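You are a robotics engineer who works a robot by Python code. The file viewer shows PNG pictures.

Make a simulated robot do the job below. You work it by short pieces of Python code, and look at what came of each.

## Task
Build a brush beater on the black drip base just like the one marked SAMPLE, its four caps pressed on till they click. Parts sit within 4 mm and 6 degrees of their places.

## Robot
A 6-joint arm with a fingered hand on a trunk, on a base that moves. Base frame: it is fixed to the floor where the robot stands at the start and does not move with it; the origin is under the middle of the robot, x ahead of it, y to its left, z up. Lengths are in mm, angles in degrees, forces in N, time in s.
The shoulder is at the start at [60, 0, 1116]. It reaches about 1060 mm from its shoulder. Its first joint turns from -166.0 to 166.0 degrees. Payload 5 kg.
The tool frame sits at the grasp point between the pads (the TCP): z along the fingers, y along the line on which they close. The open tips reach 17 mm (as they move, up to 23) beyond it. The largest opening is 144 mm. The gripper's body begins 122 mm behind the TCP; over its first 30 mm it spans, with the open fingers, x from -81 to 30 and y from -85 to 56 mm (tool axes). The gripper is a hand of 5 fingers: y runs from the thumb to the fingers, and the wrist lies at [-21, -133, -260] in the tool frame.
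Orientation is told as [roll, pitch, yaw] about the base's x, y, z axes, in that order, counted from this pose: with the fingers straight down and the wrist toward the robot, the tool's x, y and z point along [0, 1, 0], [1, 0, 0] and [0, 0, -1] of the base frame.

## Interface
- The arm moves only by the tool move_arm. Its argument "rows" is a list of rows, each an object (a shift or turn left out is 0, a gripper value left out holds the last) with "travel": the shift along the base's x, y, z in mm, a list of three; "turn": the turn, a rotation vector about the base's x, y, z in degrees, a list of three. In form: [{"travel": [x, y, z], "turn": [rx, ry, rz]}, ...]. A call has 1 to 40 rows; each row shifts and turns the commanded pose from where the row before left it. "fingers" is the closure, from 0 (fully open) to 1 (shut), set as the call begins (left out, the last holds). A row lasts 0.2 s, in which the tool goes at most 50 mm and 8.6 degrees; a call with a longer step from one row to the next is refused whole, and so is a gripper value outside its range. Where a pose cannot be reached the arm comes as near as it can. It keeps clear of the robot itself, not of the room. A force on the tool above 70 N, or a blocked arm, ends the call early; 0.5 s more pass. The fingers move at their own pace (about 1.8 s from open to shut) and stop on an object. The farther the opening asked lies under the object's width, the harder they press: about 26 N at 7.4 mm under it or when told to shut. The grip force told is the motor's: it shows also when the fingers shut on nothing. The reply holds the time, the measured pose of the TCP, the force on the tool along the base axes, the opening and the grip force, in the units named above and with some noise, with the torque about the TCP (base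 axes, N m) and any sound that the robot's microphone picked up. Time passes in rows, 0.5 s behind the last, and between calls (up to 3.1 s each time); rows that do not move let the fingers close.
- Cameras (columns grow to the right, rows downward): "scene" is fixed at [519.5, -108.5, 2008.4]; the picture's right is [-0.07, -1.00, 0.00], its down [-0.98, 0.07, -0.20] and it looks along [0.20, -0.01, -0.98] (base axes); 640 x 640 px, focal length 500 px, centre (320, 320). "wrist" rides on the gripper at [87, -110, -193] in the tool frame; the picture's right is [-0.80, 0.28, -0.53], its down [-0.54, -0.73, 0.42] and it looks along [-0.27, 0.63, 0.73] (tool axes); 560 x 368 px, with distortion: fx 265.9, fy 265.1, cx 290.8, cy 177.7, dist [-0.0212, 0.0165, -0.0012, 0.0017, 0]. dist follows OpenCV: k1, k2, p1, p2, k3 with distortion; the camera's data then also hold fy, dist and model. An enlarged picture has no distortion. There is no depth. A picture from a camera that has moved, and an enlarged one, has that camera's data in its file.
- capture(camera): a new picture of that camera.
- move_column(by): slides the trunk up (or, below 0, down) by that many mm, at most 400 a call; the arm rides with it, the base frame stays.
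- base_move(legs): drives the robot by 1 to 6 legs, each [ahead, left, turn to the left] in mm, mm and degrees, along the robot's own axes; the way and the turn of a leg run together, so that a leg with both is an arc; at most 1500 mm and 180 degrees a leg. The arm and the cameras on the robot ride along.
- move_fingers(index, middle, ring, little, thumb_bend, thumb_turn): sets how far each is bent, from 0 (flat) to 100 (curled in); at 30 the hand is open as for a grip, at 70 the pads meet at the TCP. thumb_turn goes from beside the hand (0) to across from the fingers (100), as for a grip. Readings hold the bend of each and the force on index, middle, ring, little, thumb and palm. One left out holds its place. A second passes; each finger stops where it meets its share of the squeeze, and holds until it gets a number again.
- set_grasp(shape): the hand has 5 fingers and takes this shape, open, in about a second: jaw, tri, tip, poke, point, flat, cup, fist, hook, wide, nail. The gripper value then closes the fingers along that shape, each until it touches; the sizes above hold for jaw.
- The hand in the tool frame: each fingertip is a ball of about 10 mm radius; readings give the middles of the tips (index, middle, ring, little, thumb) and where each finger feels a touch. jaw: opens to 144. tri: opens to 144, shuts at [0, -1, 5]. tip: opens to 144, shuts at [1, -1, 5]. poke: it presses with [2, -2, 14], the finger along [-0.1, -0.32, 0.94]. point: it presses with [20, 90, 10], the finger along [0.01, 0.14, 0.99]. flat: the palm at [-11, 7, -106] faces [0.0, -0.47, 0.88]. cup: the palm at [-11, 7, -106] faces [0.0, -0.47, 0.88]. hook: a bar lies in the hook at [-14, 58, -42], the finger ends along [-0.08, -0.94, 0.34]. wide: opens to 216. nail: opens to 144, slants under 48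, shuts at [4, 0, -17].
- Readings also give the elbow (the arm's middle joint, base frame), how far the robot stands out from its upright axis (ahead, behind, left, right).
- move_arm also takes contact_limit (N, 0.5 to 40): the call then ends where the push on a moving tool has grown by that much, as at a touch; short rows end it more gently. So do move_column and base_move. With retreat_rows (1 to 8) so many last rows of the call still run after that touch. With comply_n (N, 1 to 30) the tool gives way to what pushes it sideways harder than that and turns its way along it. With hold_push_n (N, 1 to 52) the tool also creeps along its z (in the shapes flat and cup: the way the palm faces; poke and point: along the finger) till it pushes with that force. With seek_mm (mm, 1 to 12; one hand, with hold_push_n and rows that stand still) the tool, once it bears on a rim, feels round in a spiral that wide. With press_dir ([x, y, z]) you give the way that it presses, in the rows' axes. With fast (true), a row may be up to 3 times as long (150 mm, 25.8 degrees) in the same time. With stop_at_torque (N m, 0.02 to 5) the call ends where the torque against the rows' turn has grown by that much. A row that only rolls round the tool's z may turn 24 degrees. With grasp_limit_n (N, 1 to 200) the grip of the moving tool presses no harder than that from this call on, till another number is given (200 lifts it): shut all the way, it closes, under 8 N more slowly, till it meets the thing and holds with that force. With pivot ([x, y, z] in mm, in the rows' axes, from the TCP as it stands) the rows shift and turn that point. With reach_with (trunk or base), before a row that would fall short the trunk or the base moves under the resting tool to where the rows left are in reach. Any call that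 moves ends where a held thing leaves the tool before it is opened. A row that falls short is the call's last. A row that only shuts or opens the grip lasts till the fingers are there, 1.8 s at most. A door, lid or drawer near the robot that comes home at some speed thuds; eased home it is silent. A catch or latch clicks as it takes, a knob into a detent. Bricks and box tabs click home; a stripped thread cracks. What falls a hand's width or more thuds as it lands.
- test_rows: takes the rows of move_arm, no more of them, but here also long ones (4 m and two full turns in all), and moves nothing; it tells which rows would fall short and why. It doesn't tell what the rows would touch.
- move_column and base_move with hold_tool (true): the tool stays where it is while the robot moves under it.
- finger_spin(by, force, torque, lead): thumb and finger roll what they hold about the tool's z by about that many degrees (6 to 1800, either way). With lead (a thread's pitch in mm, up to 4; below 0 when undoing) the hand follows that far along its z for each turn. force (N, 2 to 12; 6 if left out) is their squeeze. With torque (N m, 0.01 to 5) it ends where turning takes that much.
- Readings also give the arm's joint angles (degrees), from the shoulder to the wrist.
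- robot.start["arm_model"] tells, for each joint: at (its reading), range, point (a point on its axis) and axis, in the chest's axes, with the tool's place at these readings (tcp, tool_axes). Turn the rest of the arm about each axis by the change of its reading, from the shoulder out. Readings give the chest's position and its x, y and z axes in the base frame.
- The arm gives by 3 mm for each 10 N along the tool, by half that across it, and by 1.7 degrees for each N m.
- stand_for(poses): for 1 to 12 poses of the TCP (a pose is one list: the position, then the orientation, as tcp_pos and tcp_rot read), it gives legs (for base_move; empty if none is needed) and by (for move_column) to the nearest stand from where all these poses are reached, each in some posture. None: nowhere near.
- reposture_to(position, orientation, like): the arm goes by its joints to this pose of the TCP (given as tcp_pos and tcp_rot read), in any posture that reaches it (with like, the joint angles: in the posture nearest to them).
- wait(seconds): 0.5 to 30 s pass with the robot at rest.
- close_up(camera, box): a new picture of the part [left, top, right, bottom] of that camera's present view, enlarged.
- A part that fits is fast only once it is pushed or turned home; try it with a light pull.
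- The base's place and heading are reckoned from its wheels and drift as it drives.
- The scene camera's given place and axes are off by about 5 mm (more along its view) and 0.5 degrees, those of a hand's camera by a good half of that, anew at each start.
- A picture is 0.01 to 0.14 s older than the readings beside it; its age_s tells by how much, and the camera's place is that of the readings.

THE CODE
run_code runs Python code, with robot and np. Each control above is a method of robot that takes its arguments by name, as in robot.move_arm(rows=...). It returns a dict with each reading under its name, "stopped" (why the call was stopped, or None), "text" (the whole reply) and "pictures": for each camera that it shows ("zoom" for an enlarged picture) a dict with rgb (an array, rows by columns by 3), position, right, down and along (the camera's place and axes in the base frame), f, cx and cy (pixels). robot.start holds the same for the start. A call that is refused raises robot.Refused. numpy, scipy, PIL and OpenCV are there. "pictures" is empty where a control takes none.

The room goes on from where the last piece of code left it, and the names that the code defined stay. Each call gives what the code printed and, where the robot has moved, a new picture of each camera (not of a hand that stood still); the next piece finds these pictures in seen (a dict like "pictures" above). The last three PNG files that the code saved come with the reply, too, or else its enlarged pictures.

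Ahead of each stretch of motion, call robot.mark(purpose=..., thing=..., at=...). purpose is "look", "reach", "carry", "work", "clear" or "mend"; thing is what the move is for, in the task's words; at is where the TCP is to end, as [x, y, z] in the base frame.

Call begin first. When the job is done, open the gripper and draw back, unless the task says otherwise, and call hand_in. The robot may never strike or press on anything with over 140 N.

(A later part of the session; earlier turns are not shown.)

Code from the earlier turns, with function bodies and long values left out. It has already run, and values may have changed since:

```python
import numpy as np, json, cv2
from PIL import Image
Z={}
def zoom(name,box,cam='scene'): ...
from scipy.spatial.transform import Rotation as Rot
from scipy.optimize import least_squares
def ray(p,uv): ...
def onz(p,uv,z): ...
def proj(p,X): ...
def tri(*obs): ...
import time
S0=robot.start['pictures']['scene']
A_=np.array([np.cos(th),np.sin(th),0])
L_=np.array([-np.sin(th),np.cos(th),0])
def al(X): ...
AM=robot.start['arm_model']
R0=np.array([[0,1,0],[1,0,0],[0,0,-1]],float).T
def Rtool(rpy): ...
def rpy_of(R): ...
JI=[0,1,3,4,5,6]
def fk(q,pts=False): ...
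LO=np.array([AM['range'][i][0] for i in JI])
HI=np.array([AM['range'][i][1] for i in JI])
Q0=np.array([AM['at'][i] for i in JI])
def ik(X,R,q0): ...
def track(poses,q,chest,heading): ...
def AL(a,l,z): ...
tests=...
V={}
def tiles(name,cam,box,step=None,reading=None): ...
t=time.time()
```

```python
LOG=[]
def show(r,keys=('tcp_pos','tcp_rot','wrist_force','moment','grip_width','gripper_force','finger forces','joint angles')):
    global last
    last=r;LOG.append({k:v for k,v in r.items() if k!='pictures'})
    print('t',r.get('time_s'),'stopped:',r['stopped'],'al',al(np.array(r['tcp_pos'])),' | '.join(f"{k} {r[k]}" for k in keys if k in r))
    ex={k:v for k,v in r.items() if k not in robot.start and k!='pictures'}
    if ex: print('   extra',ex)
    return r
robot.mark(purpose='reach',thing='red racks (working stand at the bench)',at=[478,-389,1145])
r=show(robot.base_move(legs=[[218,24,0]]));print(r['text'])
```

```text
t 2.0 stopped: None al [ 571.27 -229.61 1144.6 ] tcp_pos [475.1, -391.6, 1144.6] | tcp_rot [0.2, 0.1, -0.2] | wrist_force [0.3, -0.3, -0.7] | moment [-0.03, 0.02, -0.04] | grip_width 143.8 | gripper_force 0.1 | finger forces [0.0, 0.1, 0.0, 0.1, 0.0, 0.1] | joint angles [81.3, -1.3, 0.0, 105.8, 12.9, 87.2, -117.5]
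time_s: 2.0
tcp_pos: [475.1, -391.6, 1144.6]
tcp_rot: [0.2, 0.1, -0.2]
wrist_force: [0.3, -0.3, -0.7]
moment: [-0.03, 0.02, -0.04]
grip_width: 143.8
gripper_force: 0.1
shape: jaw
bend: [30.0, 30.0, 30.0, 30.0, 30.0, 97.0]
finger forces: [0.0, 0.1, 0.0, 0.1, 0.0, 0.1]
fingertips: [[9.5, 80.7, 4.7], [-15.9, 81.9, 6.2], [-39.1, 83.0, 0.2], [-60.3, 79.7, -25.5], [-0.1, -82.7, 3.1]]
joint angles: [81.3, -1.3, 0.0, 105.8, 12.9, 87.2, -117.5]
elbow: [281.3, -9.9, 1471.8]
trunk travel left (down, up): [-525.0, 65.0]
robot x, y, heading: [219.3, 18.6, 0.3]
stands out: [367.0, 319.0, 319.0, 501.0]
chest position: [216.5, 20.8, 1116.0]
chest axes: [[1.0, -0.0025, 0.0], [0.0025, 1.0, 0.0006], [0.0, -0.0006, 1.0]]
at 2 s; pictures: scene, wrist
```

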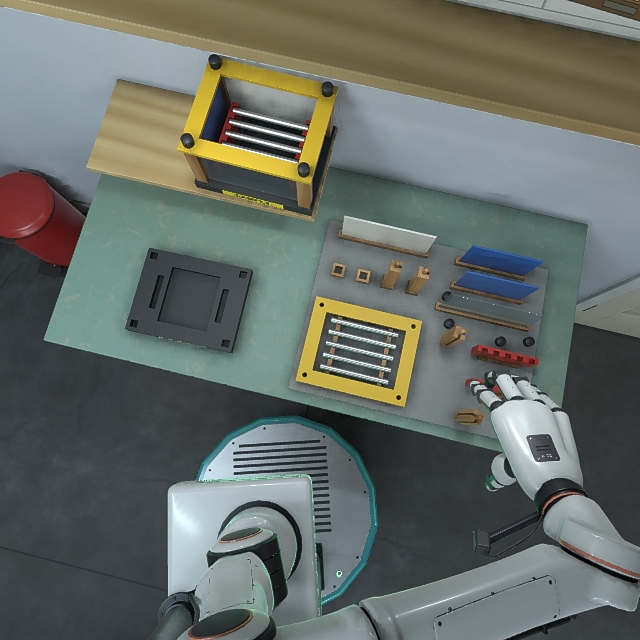

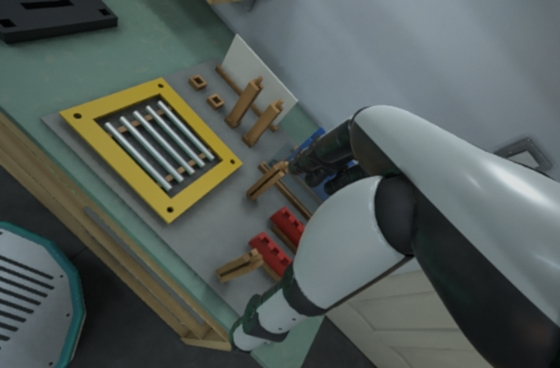

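```python
T=tiles('W1','wrist',[50,20,370,300]);tiles('W1','wrist',[0,0,130,60])
print(np.array([p['position'] for p in T[:5]]),np.array([p['along'] for p in T[:5]])*100)
r=robot.capture(camera='wrist');print(r.keys());print(r['text'])
def mosaic(name,box=None,f=None,out=None):
    T=V[name]['tiles'];p0=T[0]
    ext=np.array([[(0-p['cx'])/p['f'],(0-p['cy'])/p['f'],(p['rgb'].shape[1]-p['cx'])/p['f'],(p['rgb'].shape[0]-p['cy'])/p['f']] for p in T])
    if box is None: box=[ext[:,0].min(),ext[:,1].min(),ext[:,2].max(),ext[:,3].max()]
    if f is None: f=1100/max(box[2]-box[0],box[3]-box[1])
    W=int((box[2]-box[0])*f);H=int((box[3]-box[1])*f)
    u,v=np.meshgrid(np.arange(W)+.5,np.arange(H)+.5);x=u/f+box[0];y=v/f+box[1]
    img=np.zeros((H,W,3),np.uint8);best=np.zeros((H,W))
    for p in T:
        U=x*p['f']+p['cx'];Vv=y*p['f']+p['cy'];h,w=p['rgb'].shape[:2]
        m=np.minimum(np.minimum(U,w-U),np.minimum(Vv,h-Vv));k=m>best
        if not k.any(): continue
        src=p['rgb']
        if p['f']>1.5*f: src=cv2.GaussianBlur(src,(0,0),0.4*p['f']/f)
        im=cv2.remap(src,(U-.5).astype(np.float32),(Vv-.5).astype(np.float32),cv2.INTER_CUBIC,borderMode=cv2.BORDER_REPLICATE)
        img[k]=im[k];best[k]=m[k]
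    q={k:p0[k] for k in('position','right','down','along')};q.update(f=f,cx=-box[0]*f,cy=-box[1]*f,rgb=img)
    if out: Image.fromarray(img).save(out+'.png');Z[out]=q
    return q
mosaic('W1',out='m1');
```

```text
[[ 365.9 -304.2 1338.7]
 [ 365.9 -304.2 1338.7]
 [ 365.9 -304.2 1338.7]
 [ 365.9 -304.2 1338.7]
 [ 365.9 -304.2 1338.7]] [[ 62.69 -26.82 -73.15]
 [ 62.69 -26.82 -73.15]
 [ 62.69 -26.82 -73.15]
 [ 62.69 -26.82 -73.15]
 [ 62.69 -26.82 -73.15]]
dict_keys(['stopped', 'text', 'taken', 'pictures'])
taken
at 2 s; pictures: m1.png
```

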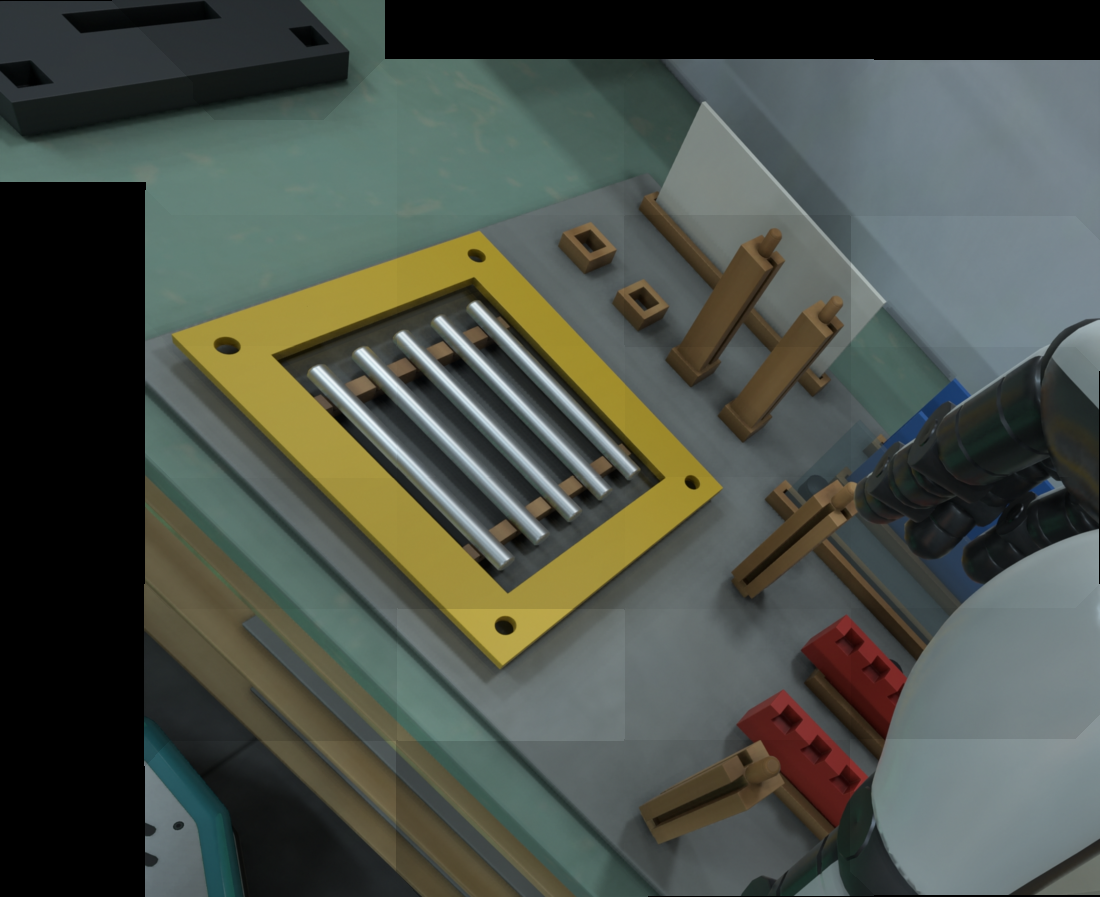

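```python
def pz(z,pts,h):
    print(z,h,[tuple(al(onz(Z[z],uv,h))[:2].round(1)) for uv in pts])
np.set_printoptions(legacy='1.25')
pz('b1',[(187,69),(228,77),(218,117),(177,109)],867)
pz('b1',[(228,208),(265,214),(209,412),(171,405)],867)
pz('b1',[(314,161),(601,221),(516,547),(221,483)],867)
pz('b2',[(375,202),(413,208),(363,409),(325,402)],867)
pz('b2',[(375,504),(418,512),(409,555),(365,546)],867)
pz('t3',[(261,131),(582,207),(578,239),(255,164),(277,146),(308,154),(305,176),(275,169),(341,162)],915)
pz('t1',[(384,293),(442,305),(430,360),(372,348),(406,297),(420,300)],985)
pz('t2',[(143,483),(200,503),(183,562),(125,540)],985)
pz('t3',[(241,475),(296,505),(271,561),(215,530)],985)
pz('t4',[(126,53),(626,171),(545,572),(27,450),(172,128),(551,217),(493,497),(106,404)],867)
for k,a,b in [('r1FL',('t3',(228,310)),(781,691)),('r1NL',('t3',(222,344)),(765,707)),('r2FL',('t3',(261,131)),(846,616)),('r2NL',('t3',(255,164)),(829,631)),('baseNR',('base',(496,521)),(14,101)),('baseFR',('base',(583,167)),(349,52)),('baseNRb',('base',(502,526)),(26,136)),
    ('hNR',('t4',(515,533)),(505,625)),('hNL',('t4',(69,425)),(226,346)),('hFL',('t4',(151,94)),(476,256)),('pinA',('t1',(415,311)),(774,235)),('pinD',('t3',(270,518)),(769,764)),('whR',('t1',(620,172)),(885,301))]:
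    X,e=tri((Z[a[0]],a[1]),(Z['m1'],b));print(k,al(X),e)
def crop(name,X,half,out,px=640):
    p0=V[name]['tiles'][0];d=AL(*X)-p0['position'];zz=d@p0['along'];x=d@p0['right']/zz;y=d@p0['down']/zz;h=half/zz
    return mosaic(name,[x-h,y-h,x+h,y+h],px/(2*h),out)
crop('W1',(700,-270,900),90,'c1',900);crop('W0',(607,-252,900),70,'c2',800);crop('W1',(700,0,860),110,'c3',900);
```

```text
b1 867 [(817.6, 539.3), (818.2, 522.3), (801.3, 521.2), (800.6, 538.1)]
b1 867 [(766.1, 506.2), (767.2, 491.2), (685.0, 488.8), (684.2, 504.1)]
b1 867 [(792.7, 478.7), (795.7, 360.9), (661.6, 357.2), (659.0, 475.9)]
b2 867 [(769.0, 347.9), (770.2, 332.7), (687.9, 329.9), (687.1, 345.0)]
b2 867 [(652.9, 315.2), (653.8, 298.2), (636.9, 297.0), (636.3, 314.5)]
t3 915 [(769.2, -249.4), (769.0, -383.5), (755.5, -383.9), (755.0, -249.4), (764.5, -257.0), (764.2, -270.0), (754.9, -270.4), (754.9, -257.8), (764.1, -283.8)]
t1 985 [(890.5, -17.4), (891.0, -41.0), (867.5, -41.0), (866.9, -17.5), (890.9, -26.3), (891.0, -32.0)]
t2 985 [(782.3, -178.3), (779.7, -201.3), (755.2, -199.1), (758.5, -175.6)]
t3 985 [(622.3, -245.5), (616.2, -267.7), (593.6, -262.1), (599.9, -239.6)]
t4 867 [(803.5, 128.4), (803.1, -124.4), (603.5, -125.0), (601.7, 128.3), (771.8, 97.4), (772.0, -93.2), (632.3, -93.7), (632.1, 96.7)]
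r1FL [ 693.75 -250.26  909.73] [0.4, 0.4]
r1NL [ 679.57 -250.25  907.59] [1.0, 1.0]
r2FL [ 769.88 -250.03  911.22] [0.4, 0.4]
r2NL [ 756.79 -250.6   903.8 ] [1.9, 1.9]
baseNR [626.85 289.11 865.09] [2.2, 2.2]
baseFR [830.54 296.85 861.69] [2.9, 2.9]
baseNRb [627.52 290.41 838.97] [1.9, 1.9]
hNR [ 618.21 -107.72  862.65] [0.4, 0.4]
hNL [616.74 112.66 862.79] [1.9, 1.9]
hFL [785.12 112.87 864.63] [2.0, 2.0]
pinA [ 879.29  -27.78 1000.73] [2.2, 2.2]
pinD [ 607.6  -252.96 1003.43] [0.4, 0.4]
whR [ 968.95 -100.09  968.89] [2.1, 2.1]
at 2 s; pictures: c1.png, c2.png, c3.png
```

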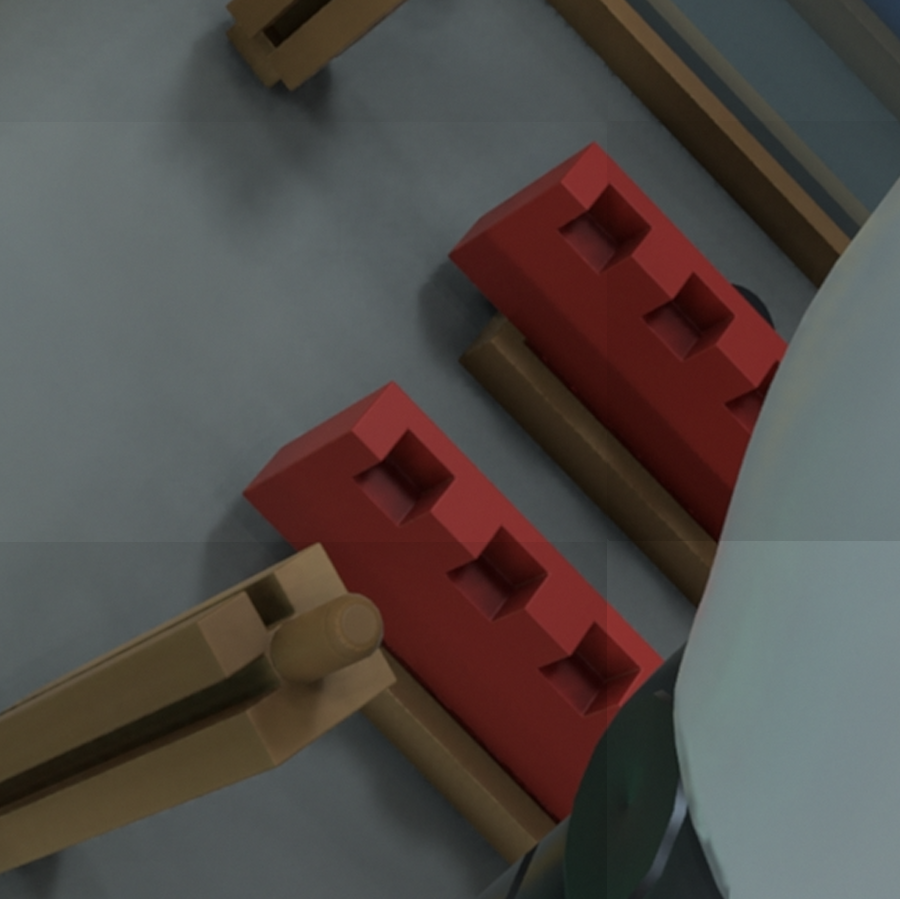

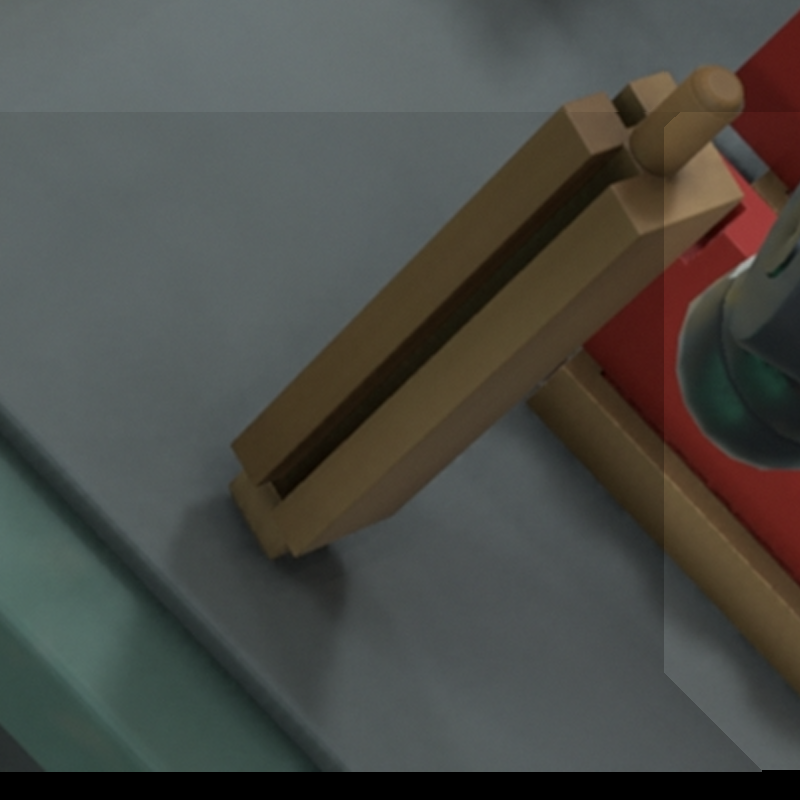

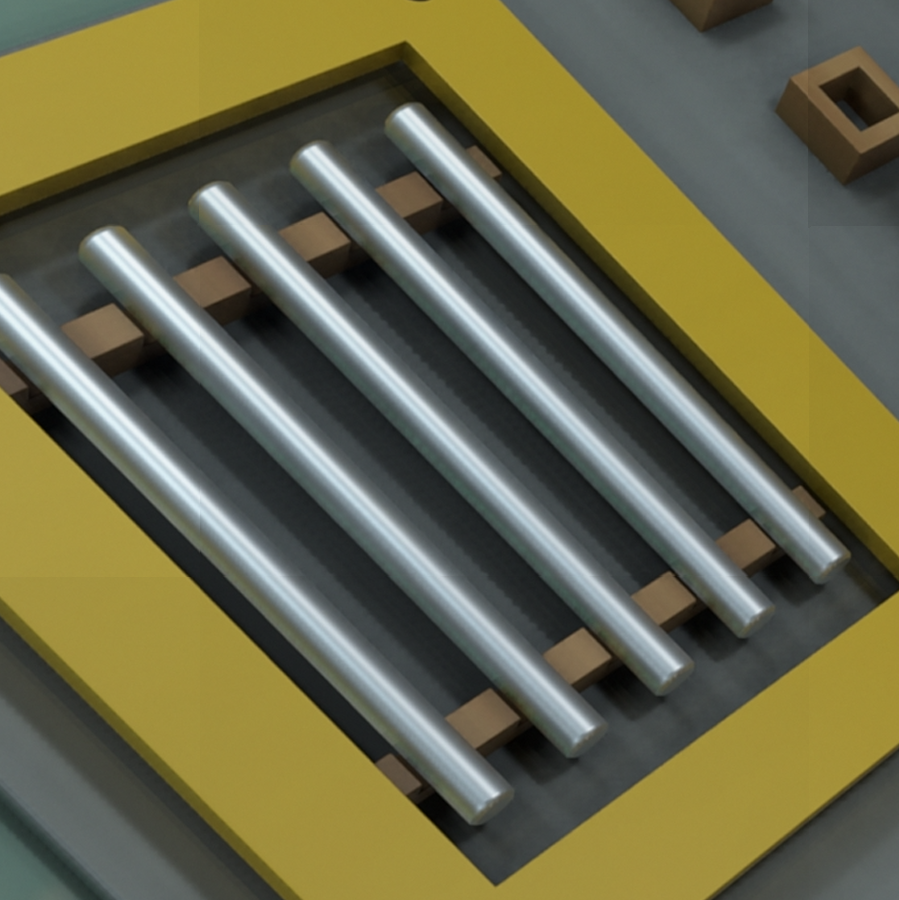

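```python
open('fitlib.py','w').write(r'''
import numpy as np, cv2
from PIL import Image
from scipy.spatial.transform import Rotation as Rot
from scipy.optimize import least_squares
from scipy.ndimage import map_coordinates
th=np.radians(-17.6); RW=np.array([[np.cos(th),np.sin(th),0],[-np.sin(th),np.cos(th),0],[0,0,1]]) # base->al
def rv(v): return cv2.Rodrigues(np.radians(np.array(v,float)))[0]
class E:
    def __init__(s): s.P=[];s.T=[];s.B=[]
    def seg(s,a,b,n):
        a=np.array(a,float);b=np.array(b,float);t=(np.arange(n)+1.)/(n+1) if n<4 else np.linspace(.08 if n>7 else .18,.92 if n>7 else .82,n)
        s.P.append(a+(b-a)*t[:,None]);s.T.append(np.tile((b-a)/np.linalg.norm(b-a),(n,1)))
    def rect(s,x,y,hx,hy,z,nx,ny):
        for g in(-1,1):
            s.seg((x-hx,y+g*hy,z),(x+hx,y+g*hy,z),nx);s.seg((x+g*hx,y-hy,z),(x+g*hx,y+hy,z),ny)
    def vert(s,x,y,hx,hy,z0,z1,n):
        for g in(-1,1):
            for h in(-1,1): s.seg((x+g*hx,y+h*hy,z0),(x+g*hx,y+h*hy,z1),n)
    def circ(s,x,y,z,r,n):
        t=np.arange(n)*2*np.pi/n;c,si=np.cos(t),np.sin(t)
        s.P.append(np.c_[x+r*c,y+r*si,z+0*t]);s.T.append(np.c_[-si,c,0*t])
    def cyl(s,a,b,r,c,n):
        a=np.array(a,float);b=np.array(b,float);u=(b-a)/np.linalg.norm(b-a);d=c-a;d=d-u*(d@u);D=np.linalg.norm(d);d/=D;w=np.cross(u,d);k=min(r/D,.99)
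        for g in(-1,1):
            o=r*(k*d+g*np.sqrt(1-k*k)*w);s.seg(a+o,b+o,n)
    def box(s,x,y,hx,hy,z0,z1): s.B.append(((x-hx,y-hy,min(z0,z1)),(x+hx,y+hy,max(z0,z1))))
def geom(kind,p,c):
    e=E()
    if kind=='frame':
        X,Y,ix,iy,t=p['fX'],p['fY'],p['fix'],p['fiy'],p['ft']
        e.rect(0,0,X,Y,0,12,12);e.rect(0,0,ix,iy,0,10,10);e.rect(0,0,X,Y,-t,6,6)
        for g in(-1,1):
            e.box(g*(X+ix)/2,0,(X-ix)/2,Y,0,-t);e.box(0,g*(Y+iy)/2,X,(Y-iy)/2,0,-t)
            for h in(-1,1): e.circ(g*p['hx'],h*p['hy'],0,p['fr'],10)
    elif kind=='base':
        e.rect(0,0,p['bX'],p['bY'],0,12,12);e.rect(0,0,p['bX'],p['bY'],-p['bt'],6,6);e.rect(0,0,p['brx'],p['bry'],0,8,8);e.box(0,0,p['bX'],p['bY'],0,-p['bt'])
        for g in(-1,1):
            e.rect(0,g*p['bsy'],p['bsl'],p['bsw'],0,8,3)
            for h in(-1,1): e.rect(g*p['hx'],h*p['hy'],p['bh'],p['bh'],0,4,4)
    elif kind in('post','postin'):
        s,g,L=p['ps'],p['pg'],p['pL']
        for a,b in(((-s,-s),(-s,s)),((-s,s),(s,s))): e.seg((*a,0),(*b,0),5)
        for a,b in(((s,s),(s,g)),((s,-g),(s,-s)),((s,-s),(g,-s)),((-g,-s),(-s,-s))): e.seg((*a,0),(*b,0),2)
        e.vert(0,0,s,s,0,-L,10);e.box(0,0,s,s,0,-L)
        for a in((s,g),(s,-g),(g,-s),(-g,-s)): e.seg((*a,0),(*a,-L),8)
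        for a,b in(((-s,-s),(-s,s)),((-s,s),(s,s))): e.seg((*a,-L),(*b,-L),4)
        for a,b in(((s,s),(s,g)),((s,-g),(s,-s)),((s,-s),(g,-s)),((-g,-s),(-s,-s))): e.seg((*a,-L),(*b,-L),2)
        e.cyl((0,0,2),(0,0,p['pH']-2),p['pr'],c,4);e.box(0,0,p['pr']*.72,p['pr']*.72,0,p['pH'])
        if kind=='post':
            e.rect(0,0,p['pt'],p['pt'],-L-p['pT'],3,3);e.vert(0,0,p['pt'],p['pt'],-L,-L-p['pT'],3);e.box(0,0,p['pt'],p['pt'],-L,-L-p['pT'])
    elif kind in('rack','rackin'):
        t,Y,H,w,d,P,nh=p['rt'],p['rY'],p['rH'],p['rw'],p['rd'],p['rP'],p['rn']
        e.seg((t,-Y,0),(t,Y,0),12);e.vert(0,0,t,Y,0,-H,6);e.rect(0,0,t,Y,-H,3,12);e.box(0,0,t,Y,0,-H)
        for g in(-1,1): e.seg((-t,g*Y,0),(t,g*Y,0),4)
        for k in range(-2,3):
            e.seg((-t+d,k*P-w,0),(-t+d,k*P+w,0),2);e.seg((-t,k*P-w,-nh),(-t,k*P+w,-nh),2)
            if k<2: e.seg((-t,k*P+w,0),(-t,k*P+P-w,0),2)
            for g in(-1,1): e.seg((-t,k*P+g*w,0),(-t+d,k*P+g*w,0),2);e.seg((-t,k*P+g*w,0),(-t,k*P+g*w,-nh),2)
        if kind=='rack':
            e.rect(0,0,p['rtt'],p['rtY'],-H-p['rT'],2,8);e.vert(0,0,p['rtt'],p['rtY'],-H,-H-p['rT'],3);e.box(0,0,p['rtt'],p['rtY'],-H,-H-p['rT'])
    elif kind[:4] in('long','shor','glas'):
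        Y=p['sY'] if kind[:4]=='shor' else p['lY'];t=p['nt'];H=p['nH']
        e.rect(0,0,t,Y,0,1,14);e.vert(0,0,t,Y,0,-H+(0 if kind[-1]=='F' else 12),8)
        if kind[-1]=='F': e.rect(0,0,t,Y,-H,1,14)
        e.box(0,0,t,Y,0,-H)
    elif kind=='rod':
        r,Y=p['dr'],p['dY'];e.cyl((0,-Y+2,0),(0,Y-2,0),r,c,12);e.box(0,0,r*.72,Y,-r*.72,r*.72)
        t=np.arange(12)*np.pi/6
        for g in(-1,1):
            rr=r-.5;e.P.append(np.c_[rr*np.cos(t),g*(Y-.3)+0*t,rr*np.sin(t)]);e.T.append(np.c_[-np.sin(t),0*t,np.cos(t)])
    elif kind=='cap':
        r,H=p['cr'],p['cH'];e.cyl((0,0,-4),(0,0,-H),r,c,5);e.circ(0,0,-H,r,16);e.circ(0,0,-p['ce'],r,16);e.box(0,0,r*.72,r*.72,0,-H)
    elif kind=='hold':
        e.rect(0,0,p['os'],p['os'],0,5,5);e.rect(0,0,p['oh'],p['oh'],0,4,4);e.rect(0,0,p['os'],p['os'],-p['oH'],4,4);e.vert(0,0,p['os'],p['os'],0,-p['oH'],3);e.box(0,0,p['os'],p['os'],0,-p['oH'])
    elif kind=='tray':
        e.rect(0,0,p['tX'],p['tY'],0,20,20)
    return np.vstack(e.P),np.vstack(e.T),e.B
POSE=('x','y','z','w','u','v')
def pose(p,n):
    z=p[n+'.z']
    return rv((p.get(n+'.u',0),p.get(n+'.v',0),0))@rv((0,0,p[n+'.w'])),np.array([p[n+'.x'],p[n+'.y'],z])
def camera(p,V,vn):
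    v=V[vn];t=v['tiles'][0];R=RW@np.array([t['right'],t['down'],t['along']]).T;o=RW@np.array(t['position'])
    U,_,W=np.linalg.svd(R);R=U@W
    k='S' if v['cam']=='scene' else 'W'
    g=lambda s:np.array([p.get(s+c,0) for c in'012'])
    o=o+R@g(k+'.t');R=R@rv(g(k+'.r'))
    if vn+'.t0' in p: o=o+g(vn+'.t');R=rv(g(vn+'.r'))@R
    return R,o,1+p.get(k+'.f',0)/100
def world(p,n,kind,o):
    R,t=pose(p,n);P,T,B=geom(kind,p,R.T@(o-t));return P@R.T+t,T@R.T,(R,t,B)
def pn(cam,P):
    R,o,s=cam;c=(P-o)@R;return s*c[:,:2]/c[:,2:],c[:,2]
def visible(P,o,occ):
    ok=np.ones(len(P),bool)
    for R,t,B in occ:
        a=(P-t)@R;b=(o-t)@R;d=b-a;d[np.abs(d)<1e-9]=1e-9
        for lo,hi in B:
            t0=(np.array(lo)+.12-a)/d;t1=(np.array(hi)-.12-a)/d
            tn=np.minimum(t0,t1).max(1);tf=np.maximum(t0,t1).min(1);ok&=~((tn<tf)&(tf>0)&(tn<1))
    return ok
def colour(kind,c):
    r,g,b=c.T+1.
    if kind[:4]=='rack': return (r>1.5*g)
    if kind[:4] in('post','hold'): return (r>1.25*b)&(r>g)&(r<1.9*g)
    if kind=='frame': return (r>1.7*b)&(g>1.5*b)
    if kind[:4]=='shor': return (b>1.5*r)
    if kind=='base': return (g<1.25*r+6)&(r<110)&(r<1.15*b+4)
    return r>0
def measure(p,V,obs,win,thr=3.0,occl=None):
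    M=[]
    for vn,parts in obs.items():
        cam=camera(p,V,vn);o=cam[1];Wd={n:world(p,n,k,o) for n,k in parts.items()}
        occ=[w[2] for n,w in Wd.items() if parts[n][:4]!='glas']+[world(p,n,k,o)[2] for n,k in (occl or {}).get(vn,{}).items()]
        for n,(P,T,own) in Wd.items():
            vis=visible(P,o,occ+([own] if parts[n][:4]=='glas' else []));x,z=pn(cam,P);x2,_=pn(cam,P+T*.5);tg=x2-x;ln=np.linalg.norm(tg,axis=1);tg/=ln[:,None]+1e-12;nr=np.c_[-tg[:,1],tg[:,0]]
            vis&=(z>50)&(ln*z>.08)
            for poly in V[vn].get('mask',[]):
                vis&=np.array([cv2.pointPolygonTest(np.float32(poly),(float(a),float(b)),False)<0 for a,b in x])
            TL=V[vn]['tiles'];mg=np.array([np.minimum(np.minimum(x[:,0]*t['f']+t['cx'],t['rgb'].shape[1]-x[:,0]*t['f']-t['cx']),np.minimum(x[:,1]*t['f']+t['cy'],t['rgb'].shape[0]-x[:,1]*t['f']-t['cy'])) for t in TL])
            I=[];Q=[]
            for i in np.where(vis)[0]:
                t=TL[mg[:,i].argmax()];f=t['f'];w=max(win*f/z[i],2.5)
                if mg[:,i].max()<min(w,12)+5: continue
                if 'flt' not in t: t['flt']=cv2.GaussianBlur(t['rgb'],(0,0),.7)
                s=np.arange(-np.ceil(w)-4,np.ceil(w)+4.01,.5);a=np.arange(-3,3.1,1.)
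                uv=x[i]*f+[t['cx']-.5,t['cy']-.5];G=uv+s[:,None,None]*nr[i]+a[None,:,None]*tg[i]
                pr=cv2.remap(t['flt'],G[...,0].astype(np.float32),G[...,1].astype(np.float32),cv2.INTER_LINEAR,borderMode=cv2.BORDER_REPLICATE).astype(float).mean(1)
                gm=np.linalg.norm(pr[4:]-pr[:-4],axis=1)/2;ss=s[2:-2];gm=np.convolve(gm,[.25,.5,.25],'same')
                pk=[j for j in range(4,len(gm)-4) if gm[j]>=gm[j-1] and gm[j]>gm[j+1] and gm[j]>thr*(.5 if parts[n] in('base','cap') or parts[n][:4]=='glas' else 1) and abs(ss[j])<=w and colour(parts[n],pr[[max(j-4,0),min(j+8,len(pr)-1)]]).any()]
                if not pk: continue
                j=max(pk,key=lambda j:np.sqrt(gm[j])*np.exp(-.7*(ss[j]/w)**2))
                k=np.arange(j-3,j+4);ww=np.maximum(gm[k]-.6*gm[j],0);d=(ww*ss[k]).sum()/ww.sum()
                I.append(i);Q.append(np.r_[x[i]+nr[i]*d/f,nr[i],z[i],f])
            if I: M.append((vn,n,parts[n],np.array(I),np.array(Q)))
    return M
def resid(p,V,m,cam=None):
    vn,n,k,I,Q=m;cam=cam or camera(p,V,vn);P,T,_=world(p,n,k,cam[1]);x,z=pn(cam,P[I])
    return ((x-Q[:,:2])*Q[:,2:4]).sum(1)*Q[:,5]   # px
class Spy(dict):
    def __init__(s,d): super().__init__(d);s.used=set()
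    def __getitem__(s,k): s.used.add(k);return super().__getitem__(k)
    def get(s,k,d=None): s.used.add(k);return super().get(k,d)
def solve(p,V,M,free,prior=None,it=4,c=1.0,extra=None):
    prior=prior or {};ix={k:i for i,k in enumerate(free)};N=len(free)
    for _ in range(it):
        H=np.eye(N)*1e-3;g=np.zeros(N)
        for m in M:
            sp=Spy(p);r=resid(sp,V,m);ks=[k for k in sp.used if k in ix]
            if not ks: continue
            J=np.zeros((len(r),len(ks)))
            for j,k in enumerate(ks):
                v=p[k];p[k]=v+1e-3;J[:,j]=(resid(p,V,m)-r)/1e-3;p[k]=v
            w=1/(1+(r/c)**2);ii=[ix[k] for k in ks];H[np.ix_(ii,ii)]+=J.T@(J*w[:,None]);g[ii]+=J.T@(w*r)
        for k,(mu,sg) in prior.items():
            if k in ix: H[ix[k],ix[k]]+=1/sg**2;g[ix[k]]+=(p[k]-mu)/sg**2
        for co,val,sg in (extra or []):
            r=(sum(p[k]*a for k,a in co.items())-val)/sg;J=np.zeros(N)
            for k,a in co.items():
                if k in ix: J[ix[k]]=a/sg
            H+=np.outer(J,J);g+=J*r
        d=-np.linalg.solve(H,g)
        for k,dd in zip(free,d): p[k]+=dd
    return dict(zip(free,np.sqrt(np.diag(np.linalg.inv(H)))))
def report(p,V,M):
    return ' '.join(f"{m[0]}/{m[1]}:{len(m[3])},{np.median(np.abs(resid(p,V,m))):.2f}" for m in M)
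''')
import importlib,sys;sys.path.insert(0,'.');import fitlib as F
P=dict(fX=101,fY=127,fix=70,fiy=95.5,ft=6,hx=84,hy=110,fr=5.8,bX=102,bY=127,bt=24,brx=67,bry=59.5,bsy=79.5,bsl=41.3,bsw=7.6,bh=8.6,
 ps=12,pg=3,pL=120,pH=22,pr=5,pt=8,pT=14,rt=7,rY=67.5,rH=48,rw=6.5,rd=9.5,rP=27,rn=12,rtt=7,rtY=40,rT=14,sY=77.5,lY=103,nt=2,nH=118,dr=5.5,dY=79.5,cr=11,cH=24,ce=3,os=12.5,oh=8.6,oH=15,tX=205,tY=260)
def put(n,x,y,z,w=0,u=0,v=0):
    for k,a in zip(F.POSE,(x,y,z,w,u,v)): P[n+'.'+k]=float(a)
for k in 'SW':
    for c in '012': P[k+'.t'+c]=0.;P[k+'.r'+c]=0.
    P[k+'.f']=0.
def viewfree(vn):
    for c in '012': P[vn+'.t'+c]=0.;P[vn+'.r'+c]=0.
viewfree('W0')
# coarse start from picked points
pts={'hFL':[('S0','t4',(151,94)),('W0','w1',(286.5,54)),('W1','m1',(476,256))],'hFR':[('S0','t4',(585,196)),('W0','w1',(463,247)),('W1','m1',(692,482))],
'hNR':[('S0','t4',(515,533)),('W0','w1',(329,325.5)),('W1','m1',(505,625))],'hNL':[('S0','t4',(69,425)),('W0','w1',(114,96)),('W1','m1',(226,346))],
'pinA':[('S0','t1',(415,311)),('W0','w2',(331,108)),('W1','m1',(774,235))],'pinB':[('S0','t1',(567,346)),('W0','w2',(392,177)),('W1','m1',(836,302))],
'pinD':[('S0','t3',(270,518)),('W0','c2',(718,90)),('W1','c1',(357,625))],'whR':[('S0','t1',(620,172)),('W0','w2',(433,202)),('W1','m1',(885,301))],
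'whL':[('S0','t1',(131,60)),('W1','m1',(704,102))],'bNR':[('S0','base',(496,521)),('W1','m1',(14,101))],'bFR':[('S0','base',(583,167)),('W1','m1',(349,52))],
'r1':[('S0','t3',(228,310)),('W1','c1',(393,381))],'r2':[('S0','t3',(261,131)),('W1','c1',(595,143))],'r1b':[('S0','t3',(187,348)),('W1','c1',(243,493))],'r2b':[('S0','t3',(219,178)),('W1','c1',(449,255))],
'h1':[('S0','t1',(99,344)),('W1','m1',(589,240))],'h2':[('S0','t1',(231,376)),('W1','m1',(642,298))],'pDt':[('S0','t3',(271,561)),('W1','c1',(397,682)),('W0','c2',(742,199))],'pDb':[('S0','t3',(127,529)),('W0','c2',(231,447))]}
def cray(vn,pic,uv):
    R,o,s=F.camera(P,V,vn);d=R@np.array([(uv[0]-pic['cx'])/pic['f']/s,(uv[1]-pic['cy'])/pic['f']/s,1]);return o,d/np.linalg.norm(d)
def ctri(obs):
    A=np.zeros((3,3));b=np.zeros(3);rs=[]
    for vn,z,uv in obs:
        o,d=cray(vn,Z[z],uv);M=np.eye(3)-np.outer(d,d);A+=M;b+=M@o;rs.append((o,M))
    X=np.linalg.solve(A,b);return X,np.concatenate([M@(X-o) for o,M in rs])
PRI={}
for c in '012':
    PRI['S.t'+c]=(0,6);PRI['S.r'+c]=(0,.5);PRI['W.t'+c]=(0,2.5);PRI['W.r'+c]=(0,.3);PRI['W0.t'+c]=(0,5 if c!='2' else .3);PRI['W0.r'+c]=(0,.5 if c=='2' else .03)
ks=list(PRI)
def f(x):
    P.update(zip(ks,x));return np.concatenate([ctri(o)[1]/.4 for o in pts.values()]+[[P[k]/PRI[k][1] for k in ks]])
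s=least_squares(f,np.zeros(len(ks)));f(s.x);print({k:round(P[k],2) for k in ks})
for k,o in pts.items(): X,e=ctri(o);print(k,X,np.abs(e).max().round(2))
```

```text
{'S.t0': 15.69, 'S.r0': -1.6, 'W.t0': -0.59, 'W.r0': -0.07, 'W0.t0': 10.5, 'W0.r0': -0.03, 'S.t1': -12.17, 'S.r1': -0.27, 'W.t1': -1.55, 'W.r1': 0.41, 'W0.t1': 3.05, 'W0.r1': 0.05, 'S.t2': 31.11, 'S.r2': -0.88, 'W.t2': -6.2, 'W.r2': -0.18, 'W0.t2': -0.32, 'W0.r2': -0.07}
hFL [762.38  95.3  896.55] 0.49
hFR [ 765.71 -111.15  896.62] 0.26
hNR [ 606.54 -113.47  896.17] 0.85
hNL [603.59  93.4  896.16] 0.83
pinA [ 854.96  -34.26 1023.94] 1.15
pinB [ 856.24  -92.13 1023.96] 0.9
pinD [ 601.88 -252.04 1021.76] 1.93
whR [ 940.57 -102.95  992.18] 0.71
whL [937.24  91.89 992.28] 0.15
bNR [611.78 260.04 896.95] 0.52
bFR [803.03 268.4  893.8 ] 0.51
r1 [ 682.5  -248.72  934.96] 0.26
r2 [ 754.55 -247.48  936.09] 0.24
r1b [ 669.3  -248.93  887.34] 0.28
r2b [ 740.15 -247.23  890.66] 0.2
h1 [850.26  79.66 894.09] 0.11
h2 [850.91  22.6  893.19] 0.11
pDt [ 592.49 -260.89 1021.91] 4.28
pDb [ 591.97 -238.39  892.18] 0.83
at 2 s; pictures: none, as the robot has not moved
```

```python
pts['pDt']=[('S0','t3',(296,505)),('W1','c1',(397,682)),('W0','c2',(742,199))]
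def ctri2(obs):
    X,e=ctri(obs);e=e.reshape(-1,3)
    return np.concatenate([ee/np.linalg.norm(X-F.camera(P,V,o[0])[1])*Z[o[1]]['f'] for ee,o in zip(e,obs)])
def f(x):
    P.update(zip(ks,x));return np.concatenate([ctri2(o)/1.5 for o in pts.values()]+[[P[k]/PRI[k][1] for k in ks]])
s=least_squares(f,np.zeros(len(ks)),loss='soft_l1');f(s.x);print({k:round(P[k],2) for k in ks})
XP={}
for k,o in pts.items(): X,e=ctri(o);XP[k]=X;print(k,X,np.abs(e).max().round(2))
def cz(vn,z,uv,h):
    o,d=cray(vn,Z[z],uv);return o+d*(h-o[2])/d[2]
def overlay(vn,parts,X,half,out,px=900,M=None,gain=1.0,gamma=1.0,draw=True):
    cam=F.camera(P,V,vn);(x,y),zz=[a[0] for a in F.pn(cam,np.array([X],float))];h=half/zz
    q=mosaic(vn,[x-h,y-h,x+h,y+h],px/(2*h));im=(255*np.clip(gain*(q['rgb']/255.)**gamma,0,1)).astype(np.uint8).copy()
    Wd={n:F.world(P,n,k,cam[1]) for n,k in parts.items()};occ=[w[2] for n,w in Wd.items() if parts[n][:4]!='glas']
    tp=lambda a:tuple(np.round((a*q['f']+[q['cx']-.5,q['cy']-.5])*8).astype(int))
    for n,(Pw,Tw,_) in Wd.items():
        v=F.visible(Pw,cam[1],occ)
        if not v.any() or not draw: continue
        a,_z=F.pn(cam,Pw[v]-Tw[v]*.8);b,_z=F.pn(cam,Pw[v]+Tw[v]*.8)
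        for aa,bb in zip(a,b):
            if np.abs(aa).max()<3: cv2.line(im,tp(aa),tp(bb),(0,255,255),1,cv2.LINE_AA,3)
    for m in M or []:
        if m[0]==vn:
            for a in m[4][:,:2]: cv2.circle(im,tp(a),8,(255,0,255),-1,cv2.LINE_AA,3)
    Image.fromarray(im).save(out+'.png');Z[out]=q
```

```text
{'S.t0': -0.4, 'S.r0': -0.22, 'W.t0': 0.12, 'W.r0': 0.03, 'W0.t0': -2.01, 'W0.r0': 0.0, 'S.t1': -0.83, 'S.r1': 0.0, 'W.t1': 0.07, 'W.r1': 0.09, 'W0.t1': -1.83, 'W0.r1': 0.0, 'S.t2': 1.76, 'S.r2': -0.55, 'W.t2': -0.31, 'W.r2': 0.18, 'W0.t2': -0.0, 'W0.r2': -0.1}
hFL [781.87 110.94 869.99] 0.38
hFR [ 784.19 -106.82  869.09] 0.13
hNR [ 616.79 -108.43  868.17] 0.33
hNL [614.6  109.65 869.43] 0.51
pinA [ 876.3   -27.54 1004.72] 0.77
pinB [ 877.14  -88.42 1004.55] 0.56
pinD [ 608.4  -254.54 1003.11] 0.15
whR [967.74 -99.72 969.82] 0.52
whL [965.74 106.01 970.63] 0.22
bNR [623.86 284.63 872.07] 0.6
bFR [825.89 293.48 867.85] 0.28
r1 [ 693.23 -249.75  914.88] 0.09
r2 [ 769.35 -249.42  914.14] 0.08
r1b [ 680.82 -250.07  863.03] 0.06
r2b [ 755.53 -249.11  865.15] 0.04
h1 [874.94  94.15 866.98] 0.4
h2 [875.25  33.89 865.89] 0.45
pDt [ 616.93 -269.36  983.18] 0.13
pDb [ 600.15 -239.88  863.32] 0.02
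at 2 s; pictures: none, as the robot has not moved
```

```python
P.update(fX=100,fY=125.5,fix=69.5,fiy=94.7,hx=83.7,hy=109,bX=101.3,bY=126.5,brx=66.7,bry=59,bsy=79.2,rH=50,rY=67,pH=21)
put('frame',699.4,1.3,869,0.45)
c=np.mean([cz('S0','base',uv,869) for uv in [(145,75),(583,167),(496,521),(43,423)]],0);print(c);put('base',*c,1.9)
def quad(vn,z,uvs,h):
    X=np.array([cz(vn,z,uv,h) for uv in uvs]);d=X[0]-X[1]+X[3]-X[2];return X.mean(0),np.degrees(np.arctan2(-d[0],d[1]))
c,w=quad('S0','t1',[(384,293),(442,305),(430,360),(372,348)],984);put('pA',*c,w)
c,w=quad('S0','t1',[(532,326),(591,339),(580,396),(521,382)],984);put('pB',*c,w)
c,w=quad('S0','t2',[(143,483),(200,503),(183,562),(125,540)],984);put('pC',*c,w-90)
c,w=quad('S0','t3',[(241,475),(296,505),(271,561),(215,530)],984);put('pD',*c,w+180)
c,w=quad('S0','t3',[(261,131),(582,207),(578,239),(255,164)],914.5);put('r2',*c,w)
c,w=quad('S0','t3',[(228,310),(554,388),(550,421),(222,344)],914.5);put('r1',*c,w)
for n,z,a,b in [('white','t1',(131,60),(620,172)),('bl2','t2',(230,57),(605,142)),('bl1','t2',(203,196),(583,283)),('glass','t2',(115,315),(622,433))]:
    c,w=quad('S0',z,[a,b,b,a],970);put(n,*c,w)
for i,(a,b) in enumerate([((145,383),(467,460)),((158,328),(478,404)),((171,273),(491,348)),((184,219),(502,293)),((197,164),(514,240))]):
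    c,w=quad('S0','t4',[a,b,b,a],868);put(f'd{i}',*c,w)
put('h1',*XP['h1'],.45);put('h2',*XP['h2'],.45)
for i,uv in enumerate([(97,320),(105,466),(381,563),(534,565)]): put(f'c{i}',*cz('S0','t2',uv,874))
ALLP=dict(frame='frame',base='base',pA='postin',pB='postin',pC='post',pD='post',r1='rackin',r2='rackin',white='long',bl1='short',bl2='short',glass='glass',h1='hold',h2='hold',**{f'd{i}':'rod' for i in range(5)},**{f'c{i}':'cap' for i in range(4)})
def pp(*ns):
    for n in ns: print(n,np.array([P[n+'.'+k] for k in F.POSE]))
def setmask(vn,z,*polys):
    q=Z[z];V[vn]['mask']=[[((u-q['cx'])/q['f'],(v-q['cy'])/q['f']) for u,v in poly] for poly in polys]
HM=[(850,500),(870,455),(940,400),(1100,310),(1500,300),(1500,1300),(700,1300),(735,880),(830,825),(868,780),(895,670),(950,605),(900,560)]
setmask('W1','m1',HM);setmask('W0','m1',HM)
nod=lambda *x:{k:v for k,v in ALLP.items() if k not in x}
OBS={'S0':nod(),'W0':nod('base','c0','c1','c2','c3','bl1','bl2','glass'),'W1':nod('c0','c1','c2','c3','bl1','bl2','glass')}
DIM=[k for k in P if '.' not in k]
for k in DIM: PRI[k]=(P[k],1.5)
PRI['nH']=(118,.01)
def posefree(parts):
    fr=[]
    for n,k in parts.items():
        fr+=[n+'.'+c for c in ('xyz' if k=='cap' else 'xyzw')]
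        if k[:4] in('long','shor','glas'): fr+=[n+'.v']
    return fr
fr=posefree(ALLP)
for k in fr: PRI[k]=(P[k],3 if k[-1] not in 'uv' else .5)
free=fr+DIM+ks
for win in (2.0,1.2,.8):
    t=time.time();M=F.measure(P,V,OBS,win);sd=F.solve(P,V,M,free,PRI,it=4,c=win);print(win,time.time()-t)
print(F.report(P,V,M));print({k:round(P[k],2) for k in DIM+ks});pp(*ALLP)
overlay('S0',OBS['S0'],(790,-270,910),200,'o1',1100,M);overlay('W1',OBS['W1'],(760,-80,900),220,'o2',1100,M);overlay('S0',OBS['S0'],(724,415,870),160,'o3',900,M,1.5)
```

```text
[720.22 415.58 869.  ]
2.0 4.664205074310303
1.2 4.249358892440796
0.8 4.476863622665405
S0/frame:134,0.14 S0/base:200,0.19 S0/pA:63,0.17 S0/pB:61,0.20 S0/pC:79,0.19 S0/pD:96,0.16 S0/r1:120,0.17 S0/r2:114,0.13 S0/white:46,0.11 S0/bl1:53,0.12 S0/bl2:54,0.10 S0/glass:52,0.25 S0/h1:54,0.15 S0/h2:50,0.13 S0/d0:36,0.19 S0/d1:37,0.13 S0/d2:37,0.11 S0/d3:38,0.13 S0/d4:39,0.36 S0/c0:27,0.38 S0/c1:26,0.25 S0/c2:29,0.28 S0/c3:28,0.48 W0/frame:140,0.13 W0/pA:77,0.15 W0/pB:79,0.14 W0/pC:102,0.16 W0/pD:84,0.17 W0/r1:14,1.46 W0/r2:23,0.24 W0/white:53,0.36 W0/h1:47,0.18 W0/h2:45,0.21 W0/d0:25,0.36 W0/d1:40,0.64 W0/d2:38,0.44 W0/d3:16,0.17 W0/d4:41,0.55 W1/frame:139,0.13 W1/base:66,0.29 W1/pA:77,0.13 W1/pB:79,0.15 W1/pC:93,0.34 W1/pD:96,0.26 W1/r1:72,0.11 W1/r2:58,0.10 W1/white:54,0.41 W1/h1:47,0.16 W1/h2:45,0.11 W1/d0:28,1.84 W1/d1:36,0.43 W1/d2:37,0.35 W1/d3:7,1.59 W1/d4:37,0.30
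{'fX': 100.71, 'fY': 125.9, 'fix': 69.63, 'fiy': 94.83, 'ft': 7.71, 'hx': 83.66, 'hy': 108.86, 'fr': 5.73, 'bX': 100.92, 'bY': 125.86, 'bt': 23.85, 'brx': 66.71, 'bry': 58.76, 'bsy': 78.56, 'bsl': 40.85, 'bsw': 7.57, 'bh': 8.59, 'ps': 11.97, 'pg': 2.7, 'pL': 120.9, 'pH': 21.0, 'pr': 4.76, 'pt': 8.08, 'pT': 12.04, 'rt': 6.88, 'rY': 67.37, 'rH': 50.35, 'rw': 6.62, 'rd': 8.89, 'rP': 26.21, 'rn': 13.53, 'rtt': 7.0, 'rtY': 40.0, 'rT': 14.0, 'sY': 77.79, 'lY': 103.03, 'nt': 2.02, 'nH': 118.0, 'dr': 5.93, 'dY': 79.35, 'cr': 10.94, 'cH': 24.25, 'ce': 2.41, 'os': 14.77, 'oh': 8.93, 'oH': 12.33, 'tX': 205.0, 'tY': 260.0, 'S.t0': -6.63, 'S.r0': -0.28, 'W.t0': -0.54, 'W.r0': -0.05, 'W0.t0': -1.76, 'W0.r0': 0.05, 'S.t1': -1.73, 'S.r1': 0.34, 'W.t1': -1.66, 'W.r1': 0.17, 'W0.t1': -1.62, 'W0.r1': -0.01, 'S.t2': 4.16, 'S.r2': -0.63, 'W.t2': -0.18, 'W.r2': -0.1, 'W0.t2': 0.41, 'W0.r2': -0.17}
frame [699.1    0.8  870.08   0.62   0.     0.  ]
base [719.75 414.18 868.26   1.82   0.     0.  ]
pA [875.73 -27.57 986.81   0.65   0.     0.  ]
pB [876.46 -88.07 986.72   0.47   0.     0.  ]
pC [ 768.74 -187.32  985.94  -96.32    0.      0.  ]
pD [ 608.55 -253.74  985.76  164.32    0.      0.  ]
r1 [ 687.58 -316.91  915.93    0.62    0.      0.  ]
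r2 [ 763.15 -316.04  916.05    0.61    0.      0.  ]
white [966.21   3.71 969.91   0.61   0.    -0.01]
bl1 [ 908.63 -259.    969.73    0.61    0.     -0.04]
bl2 [ 968.97 -258.26  970.06    0.6     0.     -0.06]
glass [ 851.23 -259.54  970.81    0.62    0.      1.2 ]
h1 [874.48  93.42 866.01   0.81   0.     0.  ]
h2 [875.11  32.92 865.95   0.7    0.     0.  ]
d0 [644.23   0.23 865.82   0.57   0.     0.  ]
d1 [672.15   0.76 864.08   0.63   0.     0.  ]
d2 [699.88   1.01 864.07   0.6    0.     0.  ]
d3 [726.79   1.26 868.65   0.64   0.     0.  ]
d4 [755.26   1.49 864.01   0.61   0.     0.  ]
c0 [ 874.77 -169.75  873.76    0.      0.      0.  ]
c1 [ 811.73 -186.76  874.61    0.      0.      0.  ]
c2 [ 799.53 -310.57  874.99    0.      0.      0.  ]
c3 [ 815.56 -375.    874.      0.      0.      0.  ]
at 2 s; pictures: o1.png, o2.png, o3.png
```

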